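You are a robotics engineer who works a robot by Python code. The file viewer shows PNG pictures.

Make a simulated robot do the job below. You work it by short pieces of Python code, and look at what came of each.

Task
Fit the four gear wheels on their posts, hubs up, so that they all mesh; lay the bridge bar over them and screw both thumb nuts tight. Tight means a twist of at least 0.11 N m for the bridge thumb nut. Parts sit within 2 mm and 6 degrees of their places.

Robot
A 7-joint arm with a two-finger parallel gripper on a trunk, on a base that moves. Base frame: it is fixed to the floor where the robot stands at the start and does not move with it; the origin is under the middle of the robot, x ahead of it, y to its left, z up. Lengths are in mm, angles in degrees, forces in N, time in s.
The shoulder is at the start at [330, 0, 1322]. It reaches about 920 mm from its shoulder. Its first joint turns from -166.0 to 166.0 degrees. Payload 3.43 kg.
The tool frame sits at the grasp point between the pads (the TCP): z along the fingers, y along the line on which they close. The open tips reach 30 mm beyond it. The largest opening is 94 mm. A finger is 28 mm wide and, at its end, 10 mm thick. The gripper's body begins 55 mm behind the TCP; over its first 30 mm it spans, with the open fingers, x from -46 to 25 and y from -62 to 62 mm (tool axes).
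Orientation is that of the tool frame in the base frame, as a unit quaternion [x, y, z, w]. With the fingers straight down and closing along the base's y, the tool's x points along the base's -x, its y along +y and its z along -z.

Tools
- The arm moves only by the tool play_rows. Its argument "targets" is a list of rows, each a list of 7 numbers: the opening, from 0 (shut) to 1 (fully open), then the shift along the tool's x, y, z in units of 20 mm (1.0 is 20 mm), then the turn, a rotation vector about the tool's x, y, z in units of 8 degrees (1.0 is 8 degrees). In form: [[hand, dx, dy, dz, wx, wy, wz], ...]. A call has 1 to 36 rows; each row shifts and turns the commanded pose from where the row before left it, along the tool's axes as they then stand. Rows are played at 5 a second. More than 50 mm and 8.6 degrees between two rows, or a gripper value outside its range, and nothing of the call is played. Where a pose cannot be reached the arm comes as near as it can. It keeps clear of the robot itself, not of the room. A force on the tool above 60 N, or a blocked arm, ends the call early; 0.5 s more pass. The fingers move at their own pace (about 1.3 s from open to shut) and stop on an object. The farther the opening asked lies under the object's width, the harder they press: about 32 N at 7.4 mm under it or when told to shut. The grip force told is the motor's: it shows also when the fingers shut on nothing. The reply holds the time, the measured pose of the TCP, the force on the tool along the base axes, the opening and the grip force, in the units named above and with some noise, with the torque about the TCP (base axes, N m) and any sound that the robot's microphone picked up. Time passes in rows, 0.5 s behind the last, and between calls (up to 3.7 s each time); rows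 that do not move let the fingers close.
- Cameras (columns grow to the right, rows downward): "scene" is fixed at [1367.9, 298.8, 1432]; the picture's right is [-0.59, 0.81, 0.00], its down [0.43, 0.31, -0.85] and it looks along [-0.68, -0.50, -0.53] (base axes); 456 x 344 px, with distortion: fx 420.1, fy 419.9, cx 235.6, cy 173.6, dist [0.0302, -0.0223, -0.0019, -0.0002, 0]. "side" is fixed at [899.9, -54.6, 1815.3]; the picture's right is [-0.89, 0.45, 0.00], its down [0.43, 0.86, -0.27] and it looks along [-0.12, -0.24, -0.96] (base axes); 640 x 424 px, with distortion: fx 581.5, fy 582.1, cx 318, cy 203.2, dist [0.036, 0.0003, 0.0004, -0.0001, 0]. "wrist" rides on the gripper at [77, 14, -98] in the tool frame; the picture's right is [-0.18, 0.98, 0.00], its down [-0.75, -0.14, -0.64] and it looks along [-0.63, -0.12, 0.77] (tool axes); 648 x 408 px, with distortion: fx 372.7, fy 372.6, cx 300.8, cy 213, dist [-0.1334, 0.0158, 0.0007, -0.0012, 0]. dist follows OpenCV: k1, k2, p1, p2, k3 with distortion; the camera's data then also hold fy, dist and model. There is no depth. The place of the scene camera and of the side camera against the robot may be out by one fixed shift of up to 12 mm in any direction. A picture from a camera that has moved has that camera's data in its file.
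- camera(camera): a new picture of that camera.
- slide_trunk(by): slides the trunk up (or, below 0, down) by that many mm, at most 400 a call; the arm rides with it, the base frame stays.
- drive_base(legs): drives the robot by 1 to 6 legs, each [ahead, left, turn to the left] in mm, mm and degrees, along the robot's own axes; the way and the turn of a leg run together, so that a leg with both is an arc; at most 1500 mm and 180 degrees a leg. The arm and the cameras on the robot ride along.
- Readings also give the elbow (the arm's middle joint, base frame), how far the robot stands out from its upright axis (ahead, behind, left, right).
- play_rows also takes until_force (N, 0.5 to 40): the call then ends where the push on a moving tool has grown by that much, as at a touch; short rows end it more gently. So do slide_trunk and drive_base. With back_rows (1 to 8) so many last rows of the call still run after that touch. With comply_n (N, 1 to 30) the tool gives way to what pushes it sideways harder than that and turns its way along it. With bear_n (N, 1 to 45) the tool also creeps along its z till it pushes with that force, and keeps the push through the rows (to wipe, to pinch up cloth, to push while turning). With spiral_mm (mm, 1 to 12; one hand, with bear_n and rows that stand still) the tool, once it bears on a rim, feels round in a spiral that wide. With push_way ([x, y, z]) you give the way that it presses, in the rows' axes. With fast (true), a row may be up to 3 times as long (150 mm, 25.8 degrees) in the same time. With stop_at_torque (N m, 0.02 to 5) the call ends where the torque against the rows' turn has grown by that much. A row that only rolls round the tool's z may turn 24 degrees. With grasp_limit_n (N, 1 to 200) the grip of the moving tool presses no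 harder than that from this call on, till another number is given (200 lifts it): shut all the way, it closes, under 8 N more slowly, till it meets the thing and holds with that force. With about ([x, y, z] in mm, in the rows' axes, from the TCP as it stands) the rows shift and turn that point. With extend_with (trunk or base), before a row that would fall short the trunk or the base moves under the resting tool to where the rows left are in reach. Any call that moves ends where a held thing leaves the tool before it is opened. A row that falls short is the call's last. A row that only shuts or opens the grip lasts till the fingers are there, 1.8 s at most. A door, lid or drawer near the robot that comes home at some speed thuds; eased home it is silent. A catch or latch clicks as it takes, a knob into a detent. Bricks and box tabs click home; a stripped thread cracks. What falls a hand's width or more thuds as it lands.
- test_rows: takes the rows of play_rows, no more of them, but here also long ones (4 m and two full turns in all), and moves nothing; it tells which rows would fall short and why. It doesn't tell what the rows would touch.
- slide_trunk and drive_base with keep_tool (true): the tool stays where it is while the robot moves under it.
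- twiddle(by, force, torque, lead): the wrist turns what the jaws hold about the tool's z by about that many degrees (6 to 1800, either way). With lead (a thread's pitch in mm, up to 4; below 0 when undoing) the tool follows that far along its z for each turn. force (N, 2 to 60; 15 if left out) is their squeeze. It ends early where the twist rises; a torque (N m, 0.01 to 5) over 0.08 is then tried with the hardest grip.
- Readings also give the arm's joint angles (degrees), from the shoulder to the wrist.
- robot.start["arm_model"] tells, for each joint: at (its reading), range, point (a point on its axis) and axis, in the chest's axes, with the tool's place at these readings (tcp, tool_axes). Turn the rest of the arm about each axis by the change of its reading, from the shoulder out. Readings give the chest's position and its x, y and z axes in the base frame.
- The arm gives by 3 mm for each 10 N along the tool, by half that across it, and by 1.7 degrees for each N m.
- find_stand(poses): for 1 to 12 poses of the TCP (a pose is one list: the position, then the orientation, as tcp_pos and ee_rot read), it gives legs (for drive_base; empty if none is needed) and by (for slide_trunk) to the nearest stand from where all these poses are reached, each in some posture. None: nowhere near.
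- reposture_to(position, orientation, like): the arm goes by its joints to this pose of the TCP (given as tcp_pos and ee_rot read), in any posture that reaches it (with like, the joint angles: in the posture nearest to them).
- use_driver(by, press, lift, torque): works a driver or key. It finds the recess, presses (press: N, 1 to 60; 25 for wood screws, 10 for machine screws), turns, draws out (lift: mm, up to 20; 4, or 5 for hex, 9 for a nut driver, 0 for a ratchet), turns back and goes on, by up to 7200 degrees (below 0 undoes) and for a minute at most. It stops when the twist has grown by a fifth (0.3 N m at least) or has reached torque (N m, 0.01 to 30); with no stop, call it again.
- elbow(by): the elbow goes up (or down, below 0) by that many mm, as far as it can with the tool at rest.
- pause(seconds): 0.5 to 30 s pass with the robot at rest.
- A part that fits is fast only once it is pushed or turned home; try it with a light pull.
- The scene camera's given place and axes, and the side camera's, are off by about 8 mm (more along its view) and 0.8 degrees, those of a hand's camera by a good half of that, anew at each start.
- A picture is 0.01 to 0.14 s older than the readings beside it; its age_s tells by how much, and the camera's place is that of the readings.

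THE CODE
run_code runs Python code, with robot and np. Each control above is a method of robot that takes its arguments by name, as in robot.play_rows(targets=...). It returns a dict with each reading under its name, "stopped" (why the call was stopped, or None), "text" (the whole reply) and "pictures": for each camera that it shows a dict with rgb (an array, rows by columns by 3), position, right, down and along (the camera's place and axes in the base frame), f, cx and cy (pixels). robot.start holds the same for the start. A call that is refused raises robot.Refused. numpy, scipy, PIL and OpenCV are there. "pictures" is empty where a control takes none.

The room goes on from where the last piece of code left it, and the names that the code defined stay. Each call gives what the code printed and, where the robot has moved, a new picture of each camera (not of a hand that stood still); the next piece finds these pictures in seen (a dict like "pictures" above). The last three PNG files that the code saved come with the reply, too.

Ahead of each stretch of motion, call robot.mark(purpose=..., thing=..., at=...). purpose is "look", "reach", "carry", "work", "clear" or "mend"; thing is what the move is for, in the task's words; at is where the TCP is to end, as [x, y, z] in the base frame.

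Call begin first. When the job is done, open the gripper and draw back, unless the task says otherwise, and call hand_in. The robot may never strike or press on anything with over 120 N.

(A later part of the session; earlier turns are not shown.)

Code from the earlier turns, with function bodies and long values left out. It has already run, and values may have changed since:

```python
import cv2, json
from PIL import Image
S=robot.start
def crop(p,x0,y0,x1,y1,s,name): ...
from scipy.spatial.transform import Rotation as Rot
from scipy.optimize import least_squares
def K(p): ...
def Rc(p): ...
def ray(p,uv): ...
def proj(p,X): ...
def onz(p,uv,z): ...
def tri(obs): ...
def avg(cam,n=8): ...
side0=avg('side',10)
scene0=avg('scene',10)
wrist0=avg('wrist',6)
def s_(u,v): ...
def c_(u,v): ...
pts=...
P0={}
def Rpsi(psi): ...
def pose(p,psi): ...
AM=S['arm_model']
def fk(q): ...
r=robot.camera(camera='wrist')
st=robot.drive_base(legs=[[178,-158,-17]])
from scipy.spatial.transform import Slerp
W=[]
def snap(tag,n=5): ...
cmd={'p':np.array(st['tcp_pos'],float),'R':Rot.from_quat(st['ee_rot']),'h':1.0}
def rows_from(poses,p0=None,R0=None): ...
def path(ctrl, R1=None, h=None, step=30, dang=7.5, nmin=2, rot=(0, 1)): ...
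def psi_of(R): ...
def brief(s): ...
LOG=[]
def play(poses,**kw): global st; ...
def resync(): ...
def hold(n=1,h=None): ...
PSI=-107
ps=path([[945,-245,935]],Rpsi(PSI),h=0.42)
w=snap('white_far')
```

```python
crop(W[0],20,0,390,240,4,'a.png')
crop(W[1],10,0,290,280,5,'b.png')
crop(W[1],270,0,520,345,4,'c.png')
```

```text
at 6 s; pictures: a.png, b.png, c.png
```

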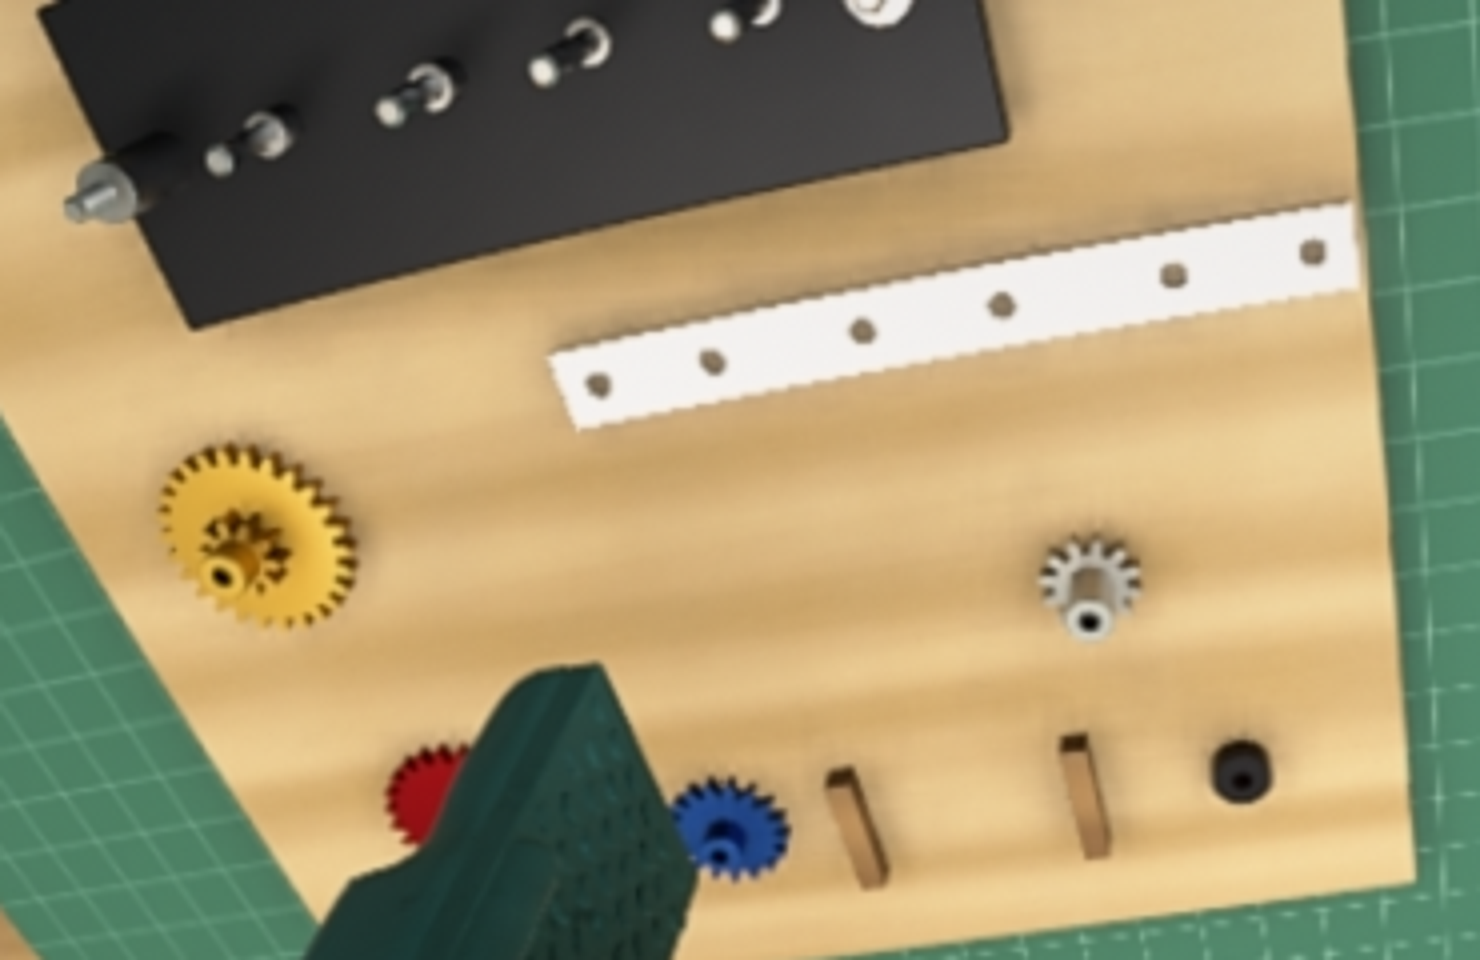

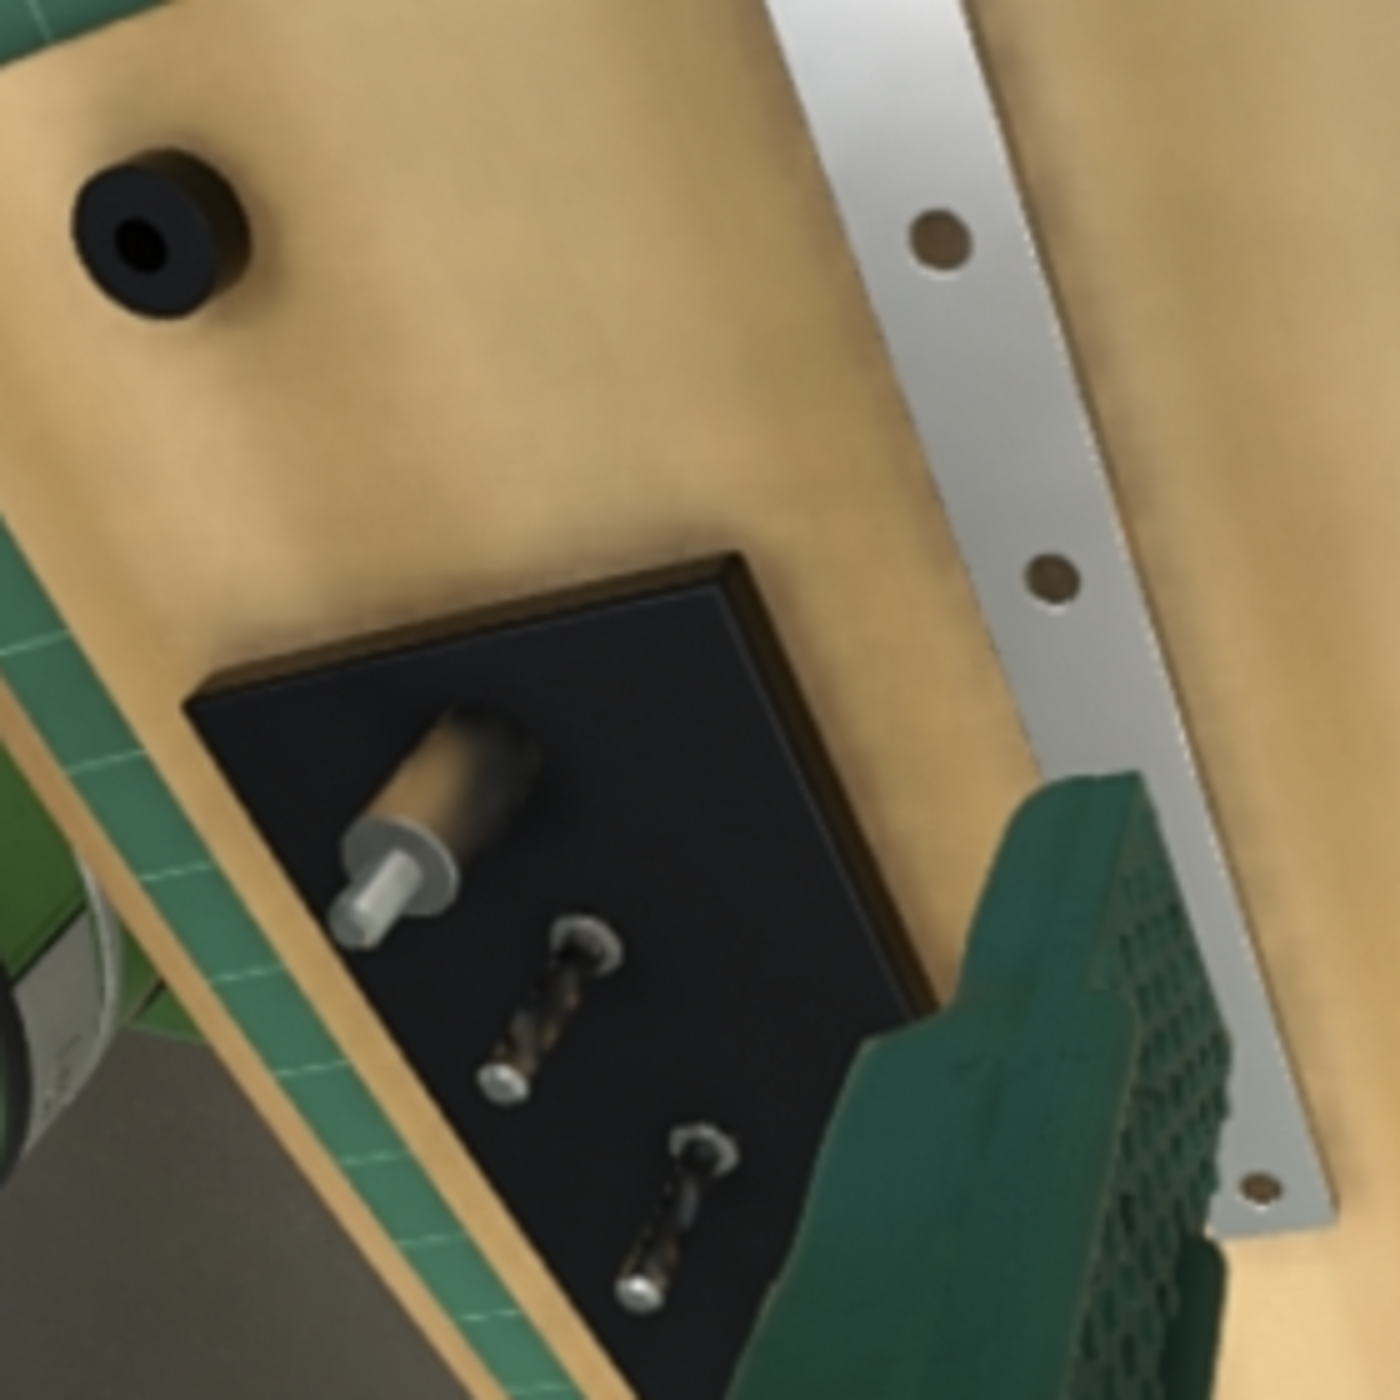

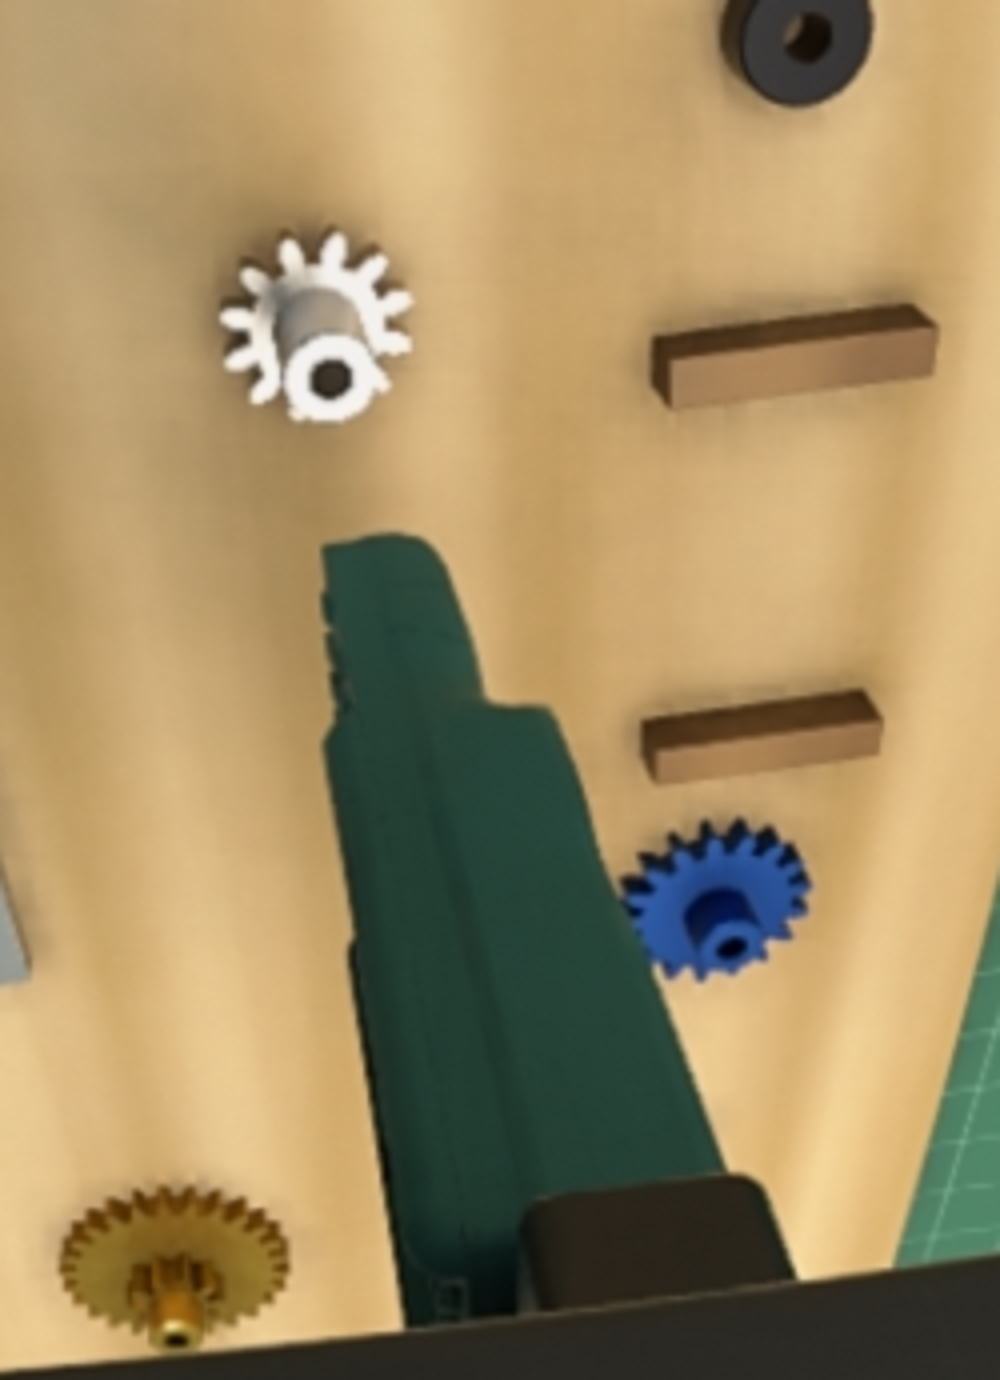

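```python
wrist0['tcp']=np.array(S['tcp_pos']);wrist0['q']=np.array(S['ee_rot'])
for w in [wrist0]+W:
    R=Rot.from_quat(w['q']);print(R.inv().apply(w['position']-w['tcp']),np.round(R.inv().apply(Rc(w)),4).tolist())
def px(x0,y0,s,d): return {k:np.array([x0+(u+.5)/s-.5,y0+(v+.5)/s-.5]) for k,(u,v) in d.items()}
OBS={}
OBS['side']={k:s_(*a) for k,(a,b) in pts.items() if k not in('sA','sB')}
OBS['scene']={k:c_(*b) for k,(a,b) in pts.items()}
OBS['w0']=px(0,150,7,{'n2':(364,396),'h6':(551,724),'h5':(402,709),'h4':(219,689),'h3':(73,673),'wh':(333,999),'b3':(438,143),'p3':(62,242),'p4':(186,572)})
OBS[0]=px(20,0,4,{'h1':(598,385),'h2':(712,362),'h3':(862,331),'h4':(1001,305),'h5':(1173,275),'h6':(1312,252),'wh':(1089,622),'yel':(222,577),'blue':(719,856),'n1':(1242,780),
 'P1':(219,160),'P2':(390,110),'P3':(543,71),'P4':(725,25),'sA':(76,208),'shA':(106,193),'c1':(267,135),'c2':(430,87),'c3':(588,43),'p1':(193,329),'p4':(1009,140),'b4':(1415,881)})
OBS[1]=px(10,0,5,{'n2':(141,245),'h5':(941,240),'h4':(1053,579),'h1':(1260,1189),'p3':(184,707),'p4':(716,585),'sB':(354,922),'shB':(401,866),'P4':(503,1083),'P3':(639,1291),'c4':(586,946),'c3':(704,1152)})
OBS[1].update(px(270,0,4,{'n1':(807,37),'wh':(331,379),'blue':(731,947),'yel':(176,1339)}))
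R0=Rot.from_matrix(np.array(AM['tool_axes']).T)
MR=R0.inv().apply(Rc(wrist0)); u_,_,v_=np.linalg.svd(MR);MR=u_@v_   # rows: camera axes in tool frame
MP=np.mean([Rot.from_quat(w['q']).inv().apply(w['position']-w['tcp']) for w in [wrist0]+W],0);print(MP)
def view(k): return {'side':side0,'scene':scene0,'w0':wrist0}[k] if isinstance(k,str) else W[k]
def toolpose(w):
    M=Rc(w).T@MR;u_,_,v_=np.linalg.svd(M);M=u_@v_
    return np.array(w['position'])-M@MP,M
def withpose(p,pos,A):
    q=dict(p);q['position']=pos;q['right'],q['down'],q['along']=A;return q
def rv(d): return Rot.from_rotvec(np.radians(d)).as_matrix()
def wcam(w,m,e=np.zeros(6)):
    t,M=toolpose(w);t=t+e[:3];M=rv(e[3:])@M
    return withpose(w,t+M@(MP+m[:3]),(M@rv(m[3:])@MR.T).T)
def fcam(p,e): return withpose(p,p['position']+e[:3],(rv(e[3:])@Rc(p).T).T)
PT=dict(P0);PT['shA']=P0['sA']-[0,0,14];PT['shB']=P0['sB']-[0,0,14]
mount=np.zeros(6);EV={}
LEVEL=[['h1','h2','h3','h4','h5','h6'],['P1','P2','P3','P4'],['b1','b2','b3','b4'],['p1','p2','p3','p4'],['sA','sB'],['shA','shB'],['c1','c2'],['c3','c4']]
VERT=[['P1','c1'],['P2','c2'],['P3','c3'],['P4','c4'],['sA','shA'],['sB','shB']]
LINE=[['h1','h2','h3','h4','h5','h6'],['shA','P1','P2','P3','P4','shB']]
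EXTRA=[]
def BA(verbose=True,sp=0.4,sr=0.08):
    global mount
    vk=list(OBS);pk=sorted({k for o in OBS.values() for k in o})
    def unpack(x): return x[:6],{k:x[6+6*i:12+6*i] for i,k in enumerate(vk)},{k:x[6+6*len(vk)+3*i:][:3] for i,k in enumerate(pk)}
    def res(x,det=False):
        m,E,X=unpack(x);r=[m[:3]/3,m[3:]/0.35];D={}
        for k in vk:
            if k in('side','scene'): c=fcam(view(k),E[k]);r+=[E[k][:3]/10,E[k][3:]/0.7]
            else: c=wcam(view(k),m,E[k]);r+=[E[k][:3]/(np.array([3,3,sp]) if k=='w0' else sp),E[k][3:]/(np.array([sr,sr,.3]) if k=='w0' else sr)]
            ks=list(OBS[k]);d=proj(c,np.array([X[a] for a in ks]))-np.array([OBS[k][a] for a in ks]);r.append(d.ravel()/0.35);D[k]=dict(zip(ks,d))
        for g in LEVEL: z=np.array([X[a][2] for a in g]);r.append((z-z.mean())/0.1)
        for a,b in VERT: r.append((X[a]-X[b])[:2]/0.05)
        for g in LINE:
            d=(X[g[-1]]-X[g[0]])[:2];d/=np.linalg.norm(d);r.append(np.array([d[0]*(X[a]-X[g[0]])[1]-d[1]*(X[a]-X[g[0]])[0] for a in g[1:-1]])/0.3)
        for f in EXTRA:r.append(np.ravel(f(m,E,X)))
        return D if det else np.concatenate(r)
    x0=np.concatenate([mount]+[EV.get(k,np.zeros(6)) for k in vk]+[PT[k] for k in pk])
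    s=least_squares(res,x0,loss='soft_l1',f_scale=2,max_nfev=40)
    mount,E,X=unpack(s.x);EV.update(E);PT.update(X)
    sd=np.sqrt(np.diag(np.linalg.pinv(s.jac.T@s.jac)));ms,Es,Xs=unpack(sd)
    print('mount',mount,'+-',ms)
    D=res(s.x,True)
    for k in vk:print(k,E[k],'rms %.2f'%np.sqrt(np.mean(np.array(list(D[k].values()))**2)),{a:np.round(d,1).tolist() for a,d in D[k].items() if np.abs(d).max()>0.8})
    for k in (pk if verbose is True else verbose):print(k,X[k],Xs[k])
BA()
for g in LINE:print([round(float(np.linalg.norm((PT[a]-PT[b])[:2])),2) for a,b in zip(g,g[1:])])
```

```text
[ 76.37  13.65 -98.7 ] [[-0.1865, 0.9824, -0.0001], [-0.7529, -0.1429, -0.6424], [-0.6312, -0.1198, 0.7664]]
[ 75.64  15.11 -98.95] [[-0.1855, 0.9827, 0.0032], [-0.7546, -0.1404, -0.6411], [-0.6295, -0.1214, 0.7674]]
[ 77.84  13.9  -97.34] [[-0.1848, 0.9828, -0.0009], [-0.7529, -0.1422, -0.6425], [-0.6317, -0.1181, 0.7663]]
[ 76.62  14.22 -98.33]
mount [ 2.51  1.02 20.5   0.04  0.45 -0.24] +- [0.93 0.94 7.31 0.11 0.11 0.25]
side [ 3.28  5.27  1.84  0.49 -0.01  0.3 ] rms 0.15 {}
scene [ 8.79 10.77  3.62  0.37  0.21 -0.58] rms 0.23 {}
w0 [-0.28  2.83  0.13 -0.03 -0.01  0.22] rms 0.64 {'p3': [-2.5, 0.3]}
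0 [ 0.3  -0.32 -0.05  0.09 -0.01  0.02] rms 0.17 {}
1 [-0.43 -0.83 -0.19  0.02  0.05 -0.02] rms 0.23 {}
P1 [ 776.68 -357.83  840.87] [0.88 0.94 7.65]
P2 [ 788.58 -318.33  840.87] [0.78 0.82 7.65]
P3 [ 798.76 -285.15  840.86] [0.71 0.73 7.65]
P4 [ 809.81 -248.39  840.88] [0.68 0.69 7.65]
b1 [1009.46 -558.63  796.3 ] [1.7  2.01 7.78]
b2 [ 682.72 -460.31  796.3 ] [1.6  1.71 7.78]
b3 [ 787.65 -114.59  796.3 ] [0.98 1.04 7.78]
b4 [1114.36 -212.9   796.3 ] [1.35 1.29 7.78]
blue [ 996.98 -392.5   813.52] [1.07 1.24 7.76]
c1 [ 776.69 -357.83  818.91] [0.88 0.94 7.71]
c2 [ 788.58 -318.34  818.92] [0.78 0.82 7.71]
c3 [ 798.76 -285.15  811.69] [0.71 0.73 7.71]
c4 [ 809.82 -248.39  811.68] [0.68 0.69 7.71]
h1 [ 864.66 -335.88  803.49] [0.75 0.82 7.75]
h2 [ 873.4  -307.12  803.49] [0.71 0.77 7.75]
h3 [ 884.37 -270.23  803.5 ] [0.66 0.7  7.75]
h4 [ 894.29 -237.32  803.49] [0.64 0.66 7.75]
h5 [ 906.31 -197.55  803.48] [0.68 0.69 7.75]
h6 [ 915.63 -166.26  803.49] [0.75 0.76 7.75]
n1 [1045.23 -242.65  808.91] [1.07 1.02 7.81]
n2 [ 828.04 -149.73  808.54] [0.83 0.82 7.73]
p1 [ 800.52 -415.27  808.43] [1.04 1.15 7.73]
p2 [ 724.75 -392.57  808.42] [1.27 1.32 7.73]
p3 [ 784.91 -193.61  808.4 ] [0.85 0.82 7.73]
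p4 [ 860.32 -216.39  808.46] [0.66 0.68 7.73]
red [ 955.31 -463.36  810.64] [1.31 1.65 7.91]
sA [ 767.09 -388.99  848.05] [0.98 1.1  7.65]
sB [ 818.67 -219.54  848.05] [0.76 0.71 7.65]
shA [ 767.09 -388.99  836.21] [0.98 1.1  7.67]
shB [ 818.67 -219.55  836.21] [0.75 0.71 7.67]
wh [ 971.73 -254.01  821.43] [0.77 0.79 7.76]
yel [ 853.04 -450.35  821.53] [1.1  1.28 7.71]
[30.06, 38.49, 34.37, 41.55, 32.65]
[32.6, 41.25, 34.71, 38.39, 30.17]
at 6 s; pictures: none, as the robot has not moved
```

```python
for w in [wrist0]+W:
    t,M=toolpose(w);print(t,w['tcp'],np.round(M[:,2],4).tolist(),psi_of(Rot.from_matrix(M)))
def multi(items,name):
    ims=[Image.fromarray(np.clip(255*(np.asarray(p['rgb'])/255.)**g,0,255).astype(np.uint8)).crop(b).resize(((b[2]-b[0])*s,(b[3]-b[1])*s),Image.BICUBIC) for p,b,s,g in items]
    o=Image.new('RGB',(sum(i.width for i in ims),max(i.height for i in ims)));x=0
    for i in ims:o.paste(i,(x,0));x+=i.width
    o.save(name)
multi([(W[0],(110,150,210,260),7,.7),(W[0],(410,110,510,220),7,.7)],'a.png')
sc1=avg('scene',6)
multi([(sc1,(100,170,180,250),12,.7)],'b.png')
wt=withpose(W[0],MP,MR)
for g in(94.1,39.9):
    for x in(14,-14):print(g,x,proj(wt,[[x,-g/2,30],[x,g/2,30]]).tolist())
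```

```text
[ 692.63  191.73 1076.47] [ 692.4  192.4 1076.1] [0.0, 0.0, -1.0] 0.03437746667651709
[ 872.18 -193.06 1076.69] [ 871.3 -193.4 1076.2] [-0.0027, -0.0001, -1.0] -16.464882068667038
[ 945.33 -244.8   934.93] [ 945.2 -246.   935.9] [-0.001, -0.0018, -1.0] -106.81769678769365
94.1 14 [[178.19842366312304, 146.06105415300794], [419.41971057191074, 104.94964556922153]]
94.1 -14 [[202.2206446183225, 200.54721633365978], [419.21908484721905, 167.49055791992956]]
39.9 14 [[243.5402373942341, 133.8664327166382], [346.96611030762875, 116.16603259541854]]
39.9 -14 [[261.60085222103794, 191.22812904271763], [354.4376320341453, 177.06899120052384]]
at 6 s; pictures: a.png, b.png
```

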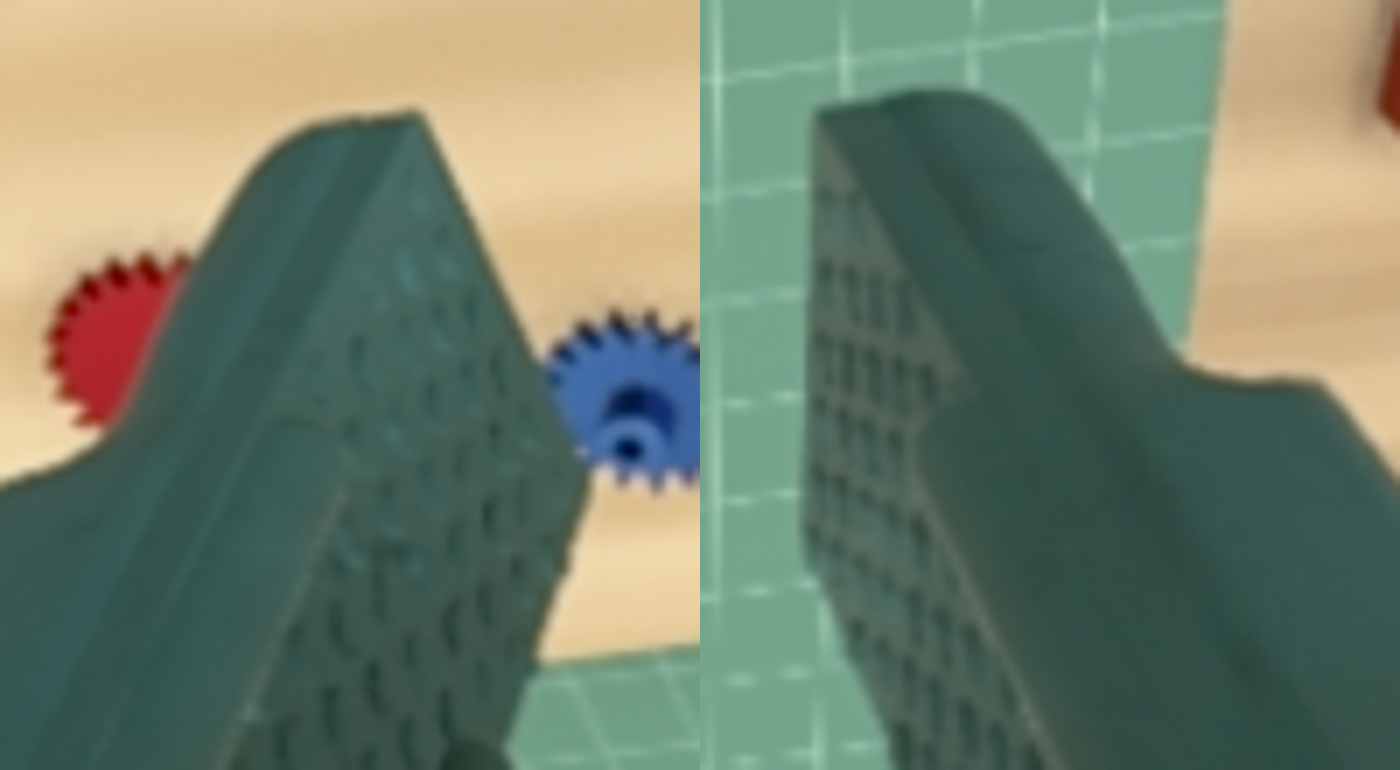

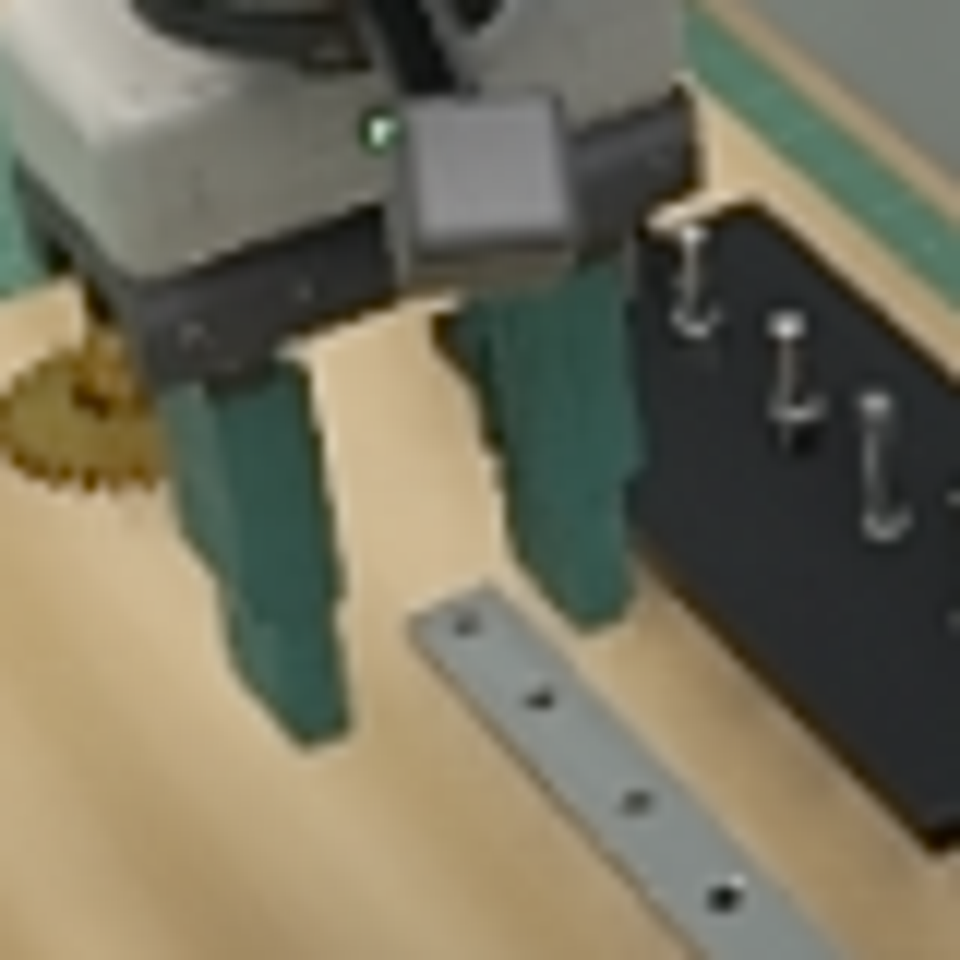

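```python
FING=[(94.1,1,-1,(169.3,165.3)),(94.1,-1,-1,(193.9,216.7)),(94.1,1,1,(426,125)),(94.1,-1,1,(424,188.9)),(39.7,1,-1,(237.6,153.6)),(39.7,-1,-1,(256,208.6)),(39.7,1,1,(350.1,136.1))]
def tcam(m): return withpose(W[0],MP+m[:3],(rv(m[3:])@MR.T).T)
def fres(m,a,dg): return np.array([proj(tcam(m),[sx*a,sy*(g+dg)/2,30])-uv for g,sx,sy,uv in FING])
s=least_squares(lambda x:np.r_[fres(x[:6],x[6],x[7]).ravel()/0.5,(x[3:6]-mount[3:])/0.25,x[7]/1.0],[0,0,0,0,0,0,14,0]);print(s.x,s.fun)
fa,fdg=s.x[6:]
EXTRA[:]=[lambda m,E,X:fres(m,fa,fdg)/0.8]
BA()
c=fcam(scene0,EV['scene']);t,M=toolpose(W[1])
print((proj(c,t+np.array([[fa,20,30],[fa,-20,30],[-fa,-20,30]])@M.T)-[100,170]+.5)*12)
```

```text
[ 1.61  1.22  9.79  0.45  0.37 -0.66 13.52  1.46] [ 0.39 -1.66  0.    2.19  0.2   1.53  0.39 -3.38  0.27 -0.69 -0.29  1.7  -0.94  0.42  1.65 -0.3  -1.71  1.46]
mount [ 1.49  0.53  9.52  0.1   0.43 -0.59] +- [0.34 0.35 0.39 0.09 0.11 0.16]
side [ 2.36  2.57  9.22  0.58 -0.02  0.64] rms 0.15 {}
scene [ 3.78  9.78 12.18  0.37  0.26 -0.26] rms 0.23 {}
w0 [-1.48 -0.33  0.05 -0.01  0.03  0.13] rms 0.64 {'p3': [-2.6, 0.3]}
0 [ 0.05 -0.05 -0.24  0.03  0.01 -0.  ] rms 0.17 {}
1 [-0.03  0.04  0.15 -0.02  0.01 -0.02] rms 0.23 {}
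P1 [ 778.52 -358.16  853.3 ] [0.69 0.79 0.85]
P2 [ 790.14 -318.75  853.29] [0.61 0.68 0.85]
P3 [ 800.08 -285.65  853.29] [0.55 0.58 0.85]
P4 [ 810.87 -249.01  853.3 ] [0.51 0.51 0.85]
b1 [1011.17 -556.13  809.09] [1.21 1.66 1.09]
b2 [ 685.82 -460.39  809.1 ] [1.34 1.46 1.09]
b3 [ 788.12 -116.05  809.09] [0.74 0.71 1.08]
b4 [1113.49 -211.89  809.1 ] [0.84 0.86 1.08]
blue [ 997.83 -391.14  826.25] [0.68 1.03 1.17]
c1 [ 778.53 -358.16  831.49] [0.69 0.79 1.03]
c2 [ 790.14 -318.75  831.5 ] [0.61 0.68 1.03]
c3 [ 800.08 -285.65  824.33] [0.55 0.58 0.95]
c4 [ 810.87 -249.01  824.31] [0.51 0.51 0.95]
h1 [ 865.94 -335.67  816.27] [0.56 0.69 0.95]
h2 [ 874.46 -307.03  816.28] [0.52 0.64 0.95]
h3 [ 885.14 -270.28  816.28] [0.47 0.56 0.95]
h4 [ 894.82 -237.47  816.28] [0.43 0.46 0.95]
h5 [ 906.52 -197.88  816.27] [0.43 0.42 0.95]
h6 [ 915.61 -166.66  816.28] [0.48 0.47 0.95]
n1 [1044.79 -241.84  821.64] [0.64 0.68 1.26]
n2 [ 828.47 -150.87  821.22] [0.62 0.5  0.93]
p1 [ 802.59 -415.19  821.12] [0.81 0.96 0.92]
p2 [ 727.18 -392.89  821.12] [1.08 1.14 0.92]
p3 [ 785.82 -194.76  821.09] [0.67 0.58 0.92]
p4 [ 860.91 -216.89  821.15] [0.47 0.48 0.92]
red [ 956.8 -461.8  823.4] [0.98 1.45 1.78]
sA [ 769.13 -389.31  860.43] [0.76 0.94 0.9 ]
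sB [ 819.5  -220.3   860.43] [0.6  0.5  0.89]
shA [ 769.14 -389.31  848.67] [0.76 0.94 0.95]
shB [ 819.5  -220.31  848.66] [0.59 0.5  0.94]
wh [ 971.86 -253.53  834.21] [0.43 0.57 1.07]
yel [ 855.05 -449.65  834.22] [0.82 1.11 1.15]
[[361.02 733.44]
 [580.7  642.1 ]
 [507.73 562.96]]
at 6 s; pictures: none, as the robot has not moved
```

```python
robot.mark(purpose='reach',thing='white gear wheel',at=[971.9,-253.5,852])
play(path([[971.9,-253.5,905],[971.9,-253.5,872]],h=0.32))
w=snap('white_near');crop(w,0,0,648,408,2,'a.png')
def tiles(wi,keys,name,half=16,s=8,g=0.8,cols=5,mark=True):
    w=W[wi];c=wcam(w,mount,EV.get(wi,np.zeros(6)));T=[];org={}
    img=np.clip(255*(w['rgb']/255.)**g,0,255).astype(np.uint8)
    for k in keys:
        uv=proj(c,PT[k])
        if not(2<uv[0]<646 and 2<uv[1]<406) or (PT[k]-c['position'])@c['along']<0:continue
        x0,y0=int(round(uv[0]))-half,int(round(uv[1]))-half
        t=np.array(Image.fromarray(img).crop((x0,y0,x0+2*half,y0+2*half)).resize((2*half*s,)*2,Image.BICUBIC))
        q=(uv-[x0,y0]+.5)*s-.5
        if mark:cv2.drawMarker(t,(int(round(q[0])),int(round(q[1]))),(255,0,255),cv2.MARKER_CROSS,9,1)
        i=len(T);ox,oy=(i%cols)*2*half*s,(i//cols)*2*half*s
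        cv2.putText(t,'%s %d,%d'%(k,round(q[0]+ox),round(q[1]+oy)),(3,14),0,.5,(0,255,255),1);org[k]=(x0,y0,ox,oy,s);T.append(t)
    while len(T)%cols:T.append(np.zeros_like(T[0]))
    Image.fromarray(np.vstack([np.hstack(T[i:i+cols]) for i in range(0,len(T),cols)])).save(name);w['org']=org
def click(wi,d):
    o=OBS.setdefault(wi,{})
    for k,(u,v) in d.items():
        x0,y0,ox,oy,s=W[wi]['org'][k];o[k]=np.array([x0+(u-ox+.5)/s-.5,y0+(v-oy+.5)/s-.5])
tiles(2,['wh','blue','yel','red','h1','h2','h3','h4','h5','p4','P4','P3','c4','c3','sB','shB','n1','P2','c2','p1'],'b.png')
print(toolpose(w)[0])
```

```text
t 7.2 tcp [971.8, -255.3, 870.6] psi -106.8 zax [-0.003, -0.002] cmd [ 971.9 -253.5  872. ] F [0.1, -0.4, 0.7] T [0.02, -0.03, -0.02] gap 29.6 gf 0.0 j [-62.5, 69.1, 103.0, 76.1, -72.2, -73.2, 71.8] stopped None
   > joints allow a turn about the tool's z of: [100.0, -280.0]
[ 973.1  -254.58  871.79]
at 7 s; pictures: scene, wrist, side, a.png, b.png
```

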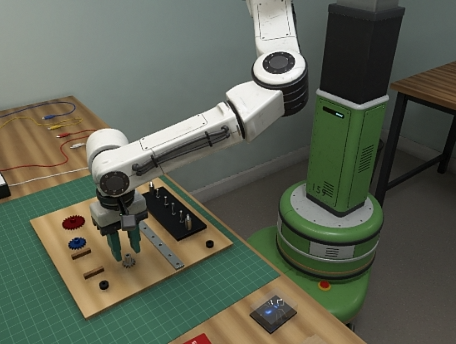

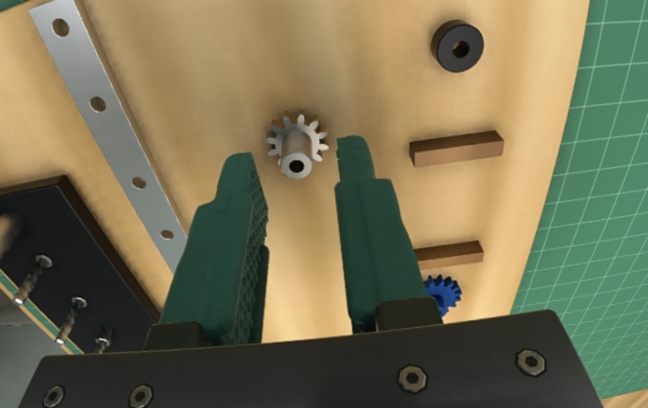

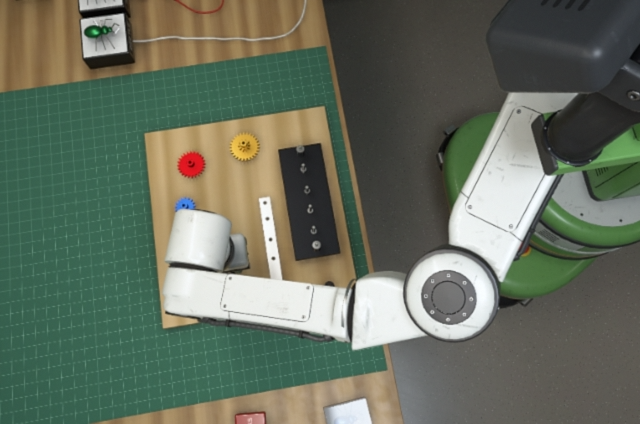

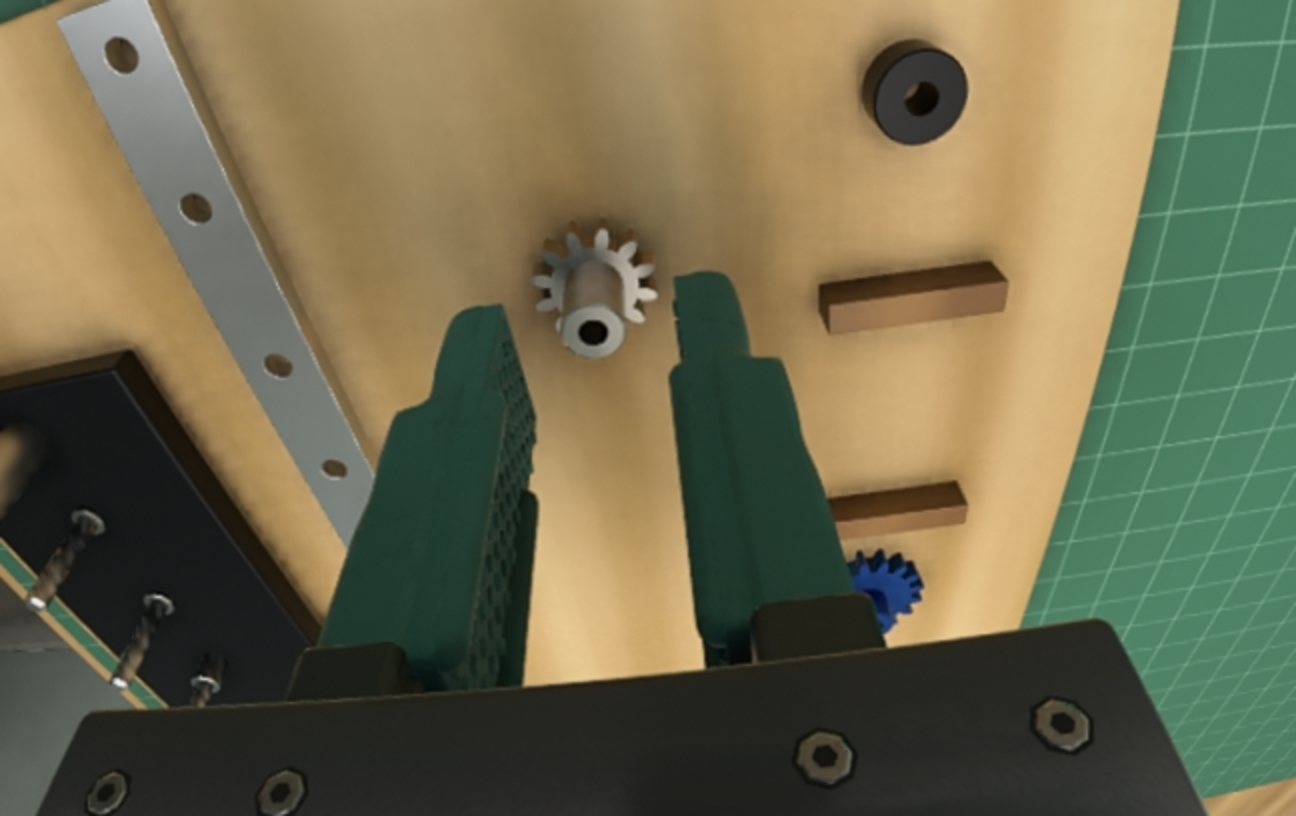

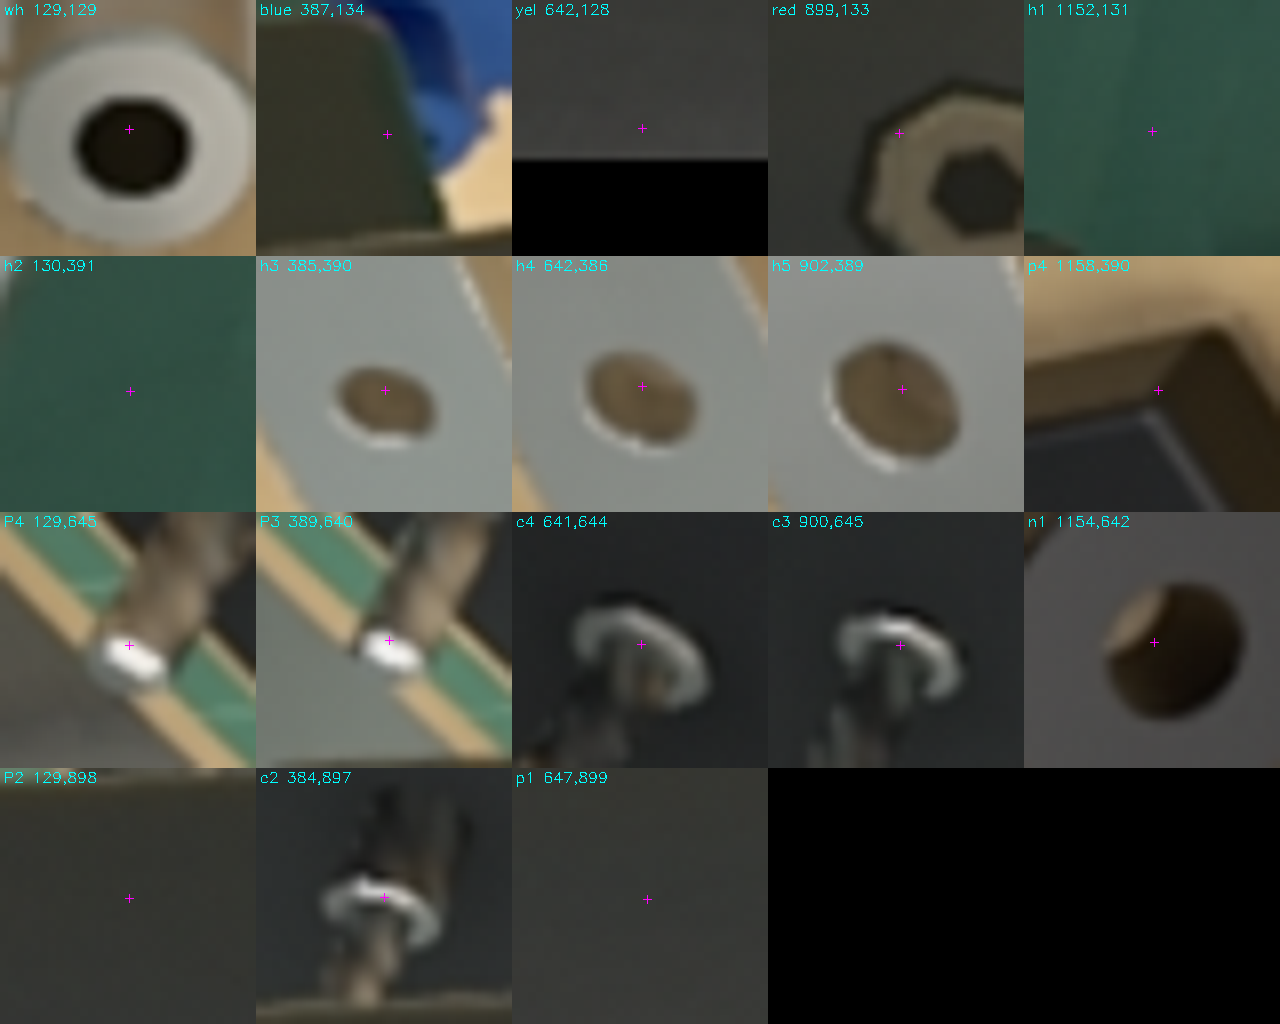

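```python
click(2,{'wh':(133,147),'h3':(385,405),'h4':(640,401),'h5':(895,404),'p4':(1151,410),'P4':(129,665),'P3':(388,659),'c4':(642,657),'c3':(900,657),'n1':(1174,651),'c2':(381,914)})
OBS[2].update(px(0,0,2,{'h6':(121,55)}))
del OBS['w0']['p3']
BA(['wh','P4','P3','h5','n1','yel'],sp=0.6,sr=0.12)
def truepose(wi):
    t,M=toolpose(W[wi]);e=EV[wi];return t+e[:3],rv(e[3:])@M
def intool(wi,X):
    t,M=truepose(wi);return (np.array(X)-t)@M
for i in range(3):print(truepose(i)[0],W[i]['tcp'],toolpose(W[i])[0])
print(intool(2,PT['wh']))
p=robot.camera(camera='wrist')['pictures']['wrist'];print(toolpose(p)[0],toolpose(seen['wrist'])[0],[ (k,toolpose(v)[0]) for k,v in st['pictures'].items() if k=='wrist'])
```

```text
mount [ 1.6   0.5   9.67  0.1   0.36 -0.61] +- [0.33 0.36 0.39 0.1  0.1  0.16]
side [ 1.98  1.67  7.73  0.6  -0.06  0.65] rms 0.17 {}
scene [ 3.06  8.47 11.49  0.37  0.28 -0.26] rms 0.24 {}
w0 [-0.36 -0.91  0.05 -0.    0.    0.02] rms 0.17 {}
0 [ 0.28 -0.19 -0.19  0.03  0.01  0.01] rms 0.16 {}
1 [-0.03 -0.01  0.74  0.01 -0.03  0.  ] rms 0.21 {}
2 [-0.26  0.21 -0.62  0.    0.02 -0.04] rms 0.10 {}
wh [ 971.86 -253.36  835.42] [0.43 0.56 0.95]
P4 [ 811.39 -249.07  854.36] [0.58 0.57 0.84]
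P3 [ 800.6  -285.54  854.36] [0.62 0.64 0.84]
h5 [ 906.7  -197.96  817.43] [0.46 0.45 0.89]
n1 [1044.76 -241.77  822.63] [0.59 0.68 1.19]
yel [ 855.55 -448.98  835.44] [0.85 1.13 1.11]
[ 872.46 -193.26 1076.49] [ 871.3 -193.4 1076.2] [ 872.18 -193.06 1076.69]
[ 945.3  -244.81  935.67] [ 945.2 -246.   935.9] [ 945.33 -244.8   934.93]
[ 972.85 -254.37  871.17] [ 971.8 -255.3  870.6] [ 973.1  -254.58  871.79]
[ 0.78 -1.17 35.75]
[ 973.1  -254.58  871.79] [ 973.1  -254.58  871.79] []
at 7 s; pictures: none, as the robot has not moved
```

```python
def tshift(d): return cmd['p']+cmd['R'].apply(d)
play(path([tshift([0.78,-1.17,18.5])],step=6),until_force=6)
if st['stopped'] is None:
    play(hold(1,h=0.0),grasp_limit_n=30)
w=snap('white_grip');crop(w,0,0,648,408,2,'a.png')
tiles(3,['wh','h3','h4','h5','h6','p4','c4','c3','n1','c2'],'b.png')
```

```text
t 8.5 tcp [971.7, -253.5, 854.4] psi -106.8 zax [-0.003, 0.0] cmd [ 971.01 -252.41  853.5 ] F [-0.4, -0.6, -0.3] T [-0.05, -0.01, 0.01] gap 29.6 gf 0.1 j [-62.4, 67.6, 103.5, 74.3, -71.2, -71.9, 72.8] stopped None
   > joints allow a turn about the tool's z of: [100.0, -270.0]
t 9.4 tcp [972.5, -252.4, 853.3] psi -106.8 zax [-0.003, 0.0] cmd [ 971.01 -252.41  853.5 ] F [-0.6, 0.2, 0.0] T [-0.02, -0.01, -0.01] gap 11.5 gf 32.2 j [-62.4, 67.6, 103.5, 74.2, -71.2, -71.9, 72.9] stopped None
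   > mean force: [-0.27, -0.22, -0.04]
   > joints allow a turn about the tool's z of: [100.0, -270.0]
at 9 s; pictures: scene, wrist, side, a.png, b.png
```

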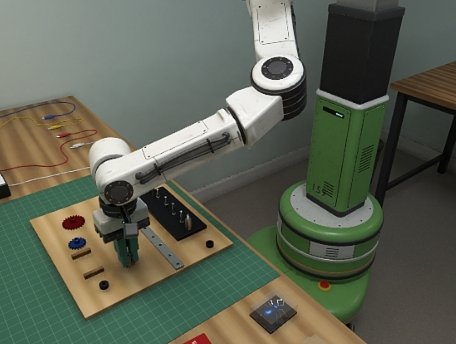

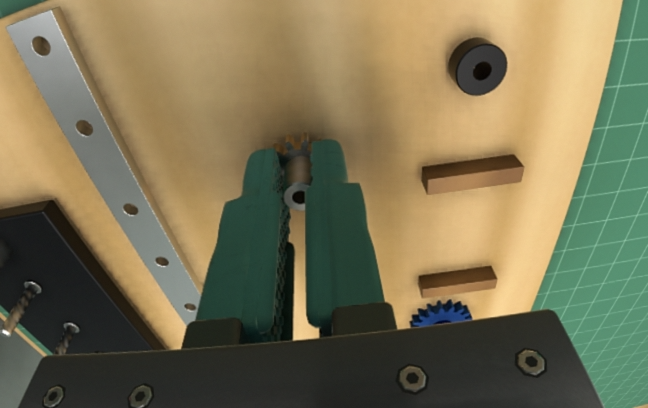

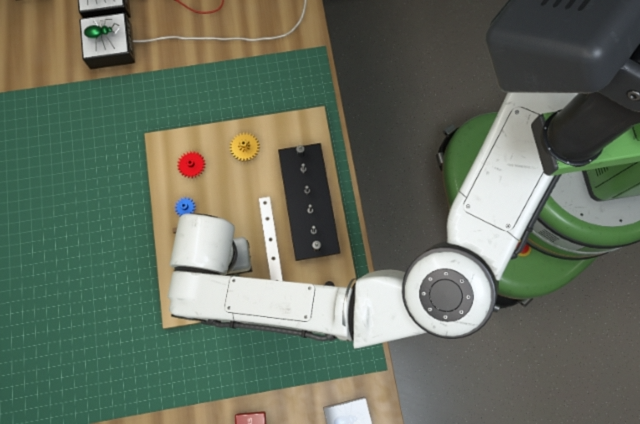

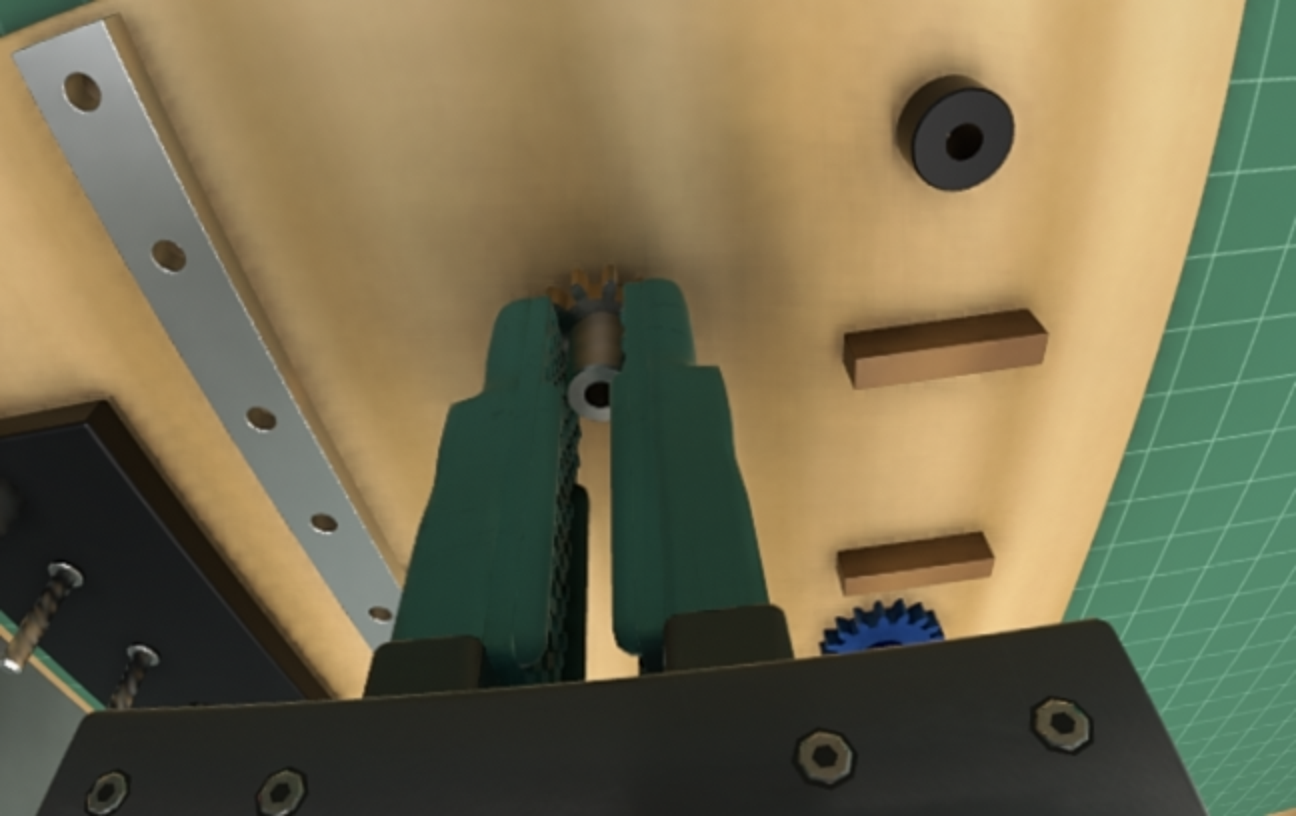

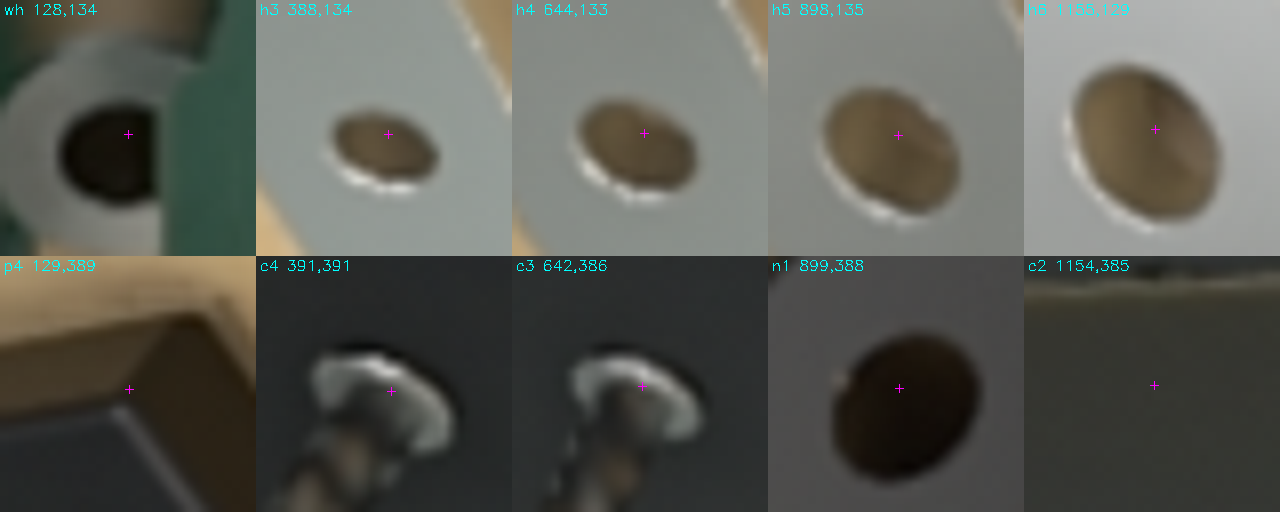

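```python
click(3,{'h3':(385,148),'h4':(637,148),'h5':(891,152),'h6':(1145,145),'p4':(119,407),'c4':(383,403),'c3':(637,398),'n1':(906,408),'wh':(122,154)})
uvh=OBS[3].pop('wh')
BA(['wh','P4'],sp=0.6,sr=0.12)
a=intool(3,PT['wh']);held=onz(tcam(mount),uvh,a[2]);print(a,held,truepose(3)[0]-cmd['p'],truepose(2)[0]-LOG[1][0]['p'],truepose(1)[0]-LOG[0][0]['p'])
tgt=PT['P4']-cmd['R'].apply([held[0],held[1],0])-[0.5,-0.3,0];tgt[2]=930
robot.mark(purpose='carry',thing='white gear wheel',at=[tgt[0],tgt[1],867])
play(path([cmd['p']+[0,0,85],tgt+[40,0,15],tgt]))
w=snap('white_over');crop(w,0,0,648,408,2,'a.png')
tiles(4,['P4','c4','sB','shB','P3','c3','P2','c2','P1','c1','p3','p4','h1','h2','h3','h4','h5','n2','blue','sA'],'b.png')
```

```text
mount [ 1.65  0.51  9.72  0.11  0.33 -0.61] +- [0.32 0.36 0.39 0.1  0.1  0.16]
side [ 1.83  1.48  6.89  0.6  -0.07  0.64] rms 0.17 {}
scene [ 2.58  7.62 11.22  0.37  0.28 -0.28] rms 0.24 {}
w0 [-0.02 -1.46  0.05 -0.    0.    0.02] rms 0.17 {}
0 [ 0.34 -0.23 -0.15  0.02  0.01  0.01] rms 0.16 {}
1 [-0.09 -0.09  1.05  0.01 -0.03 -0.01] rms 0.21 {}
2 [-0.38  0.09 -0.24  0.02  0.02 -0.06] rms 0.11 {}
3 [ 0.11  0.25 -0.57 -0.03  0.    0.03] rms 0.08 {}
wh [ 971.79 -253.36  836.  ] [0.38 0.51 0.82]
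P4 [ 811.53 -249.01  854.91] [0.54 0.54 0.71]
[-1.38  0.16 18.07] [-1.29 -0.05 18.07] [1.06 0.44 0.56] [ 0.82 -0.99 -0.45] [0.23 0.11 0.97]
t 11.6 tcp [811.2, -249.0, 931.5] psi -106.8 zax [-0.003, 0.0] cmd [ 811.46 -247.49  930.  ] F [-0.3, 0.0, -1.3] T [0.0, -0.02, -0.05] gap 11.7 gf 32.5 j [-81.4, 74.5, 109.9, 115.1, -67.3, -79.5, 51.8] stopped None
   > joints allow a turn about the tool's z of: [60.0, -250.0]
at 12 s; pictures: scene, wrist, side, a.png, b.png
```

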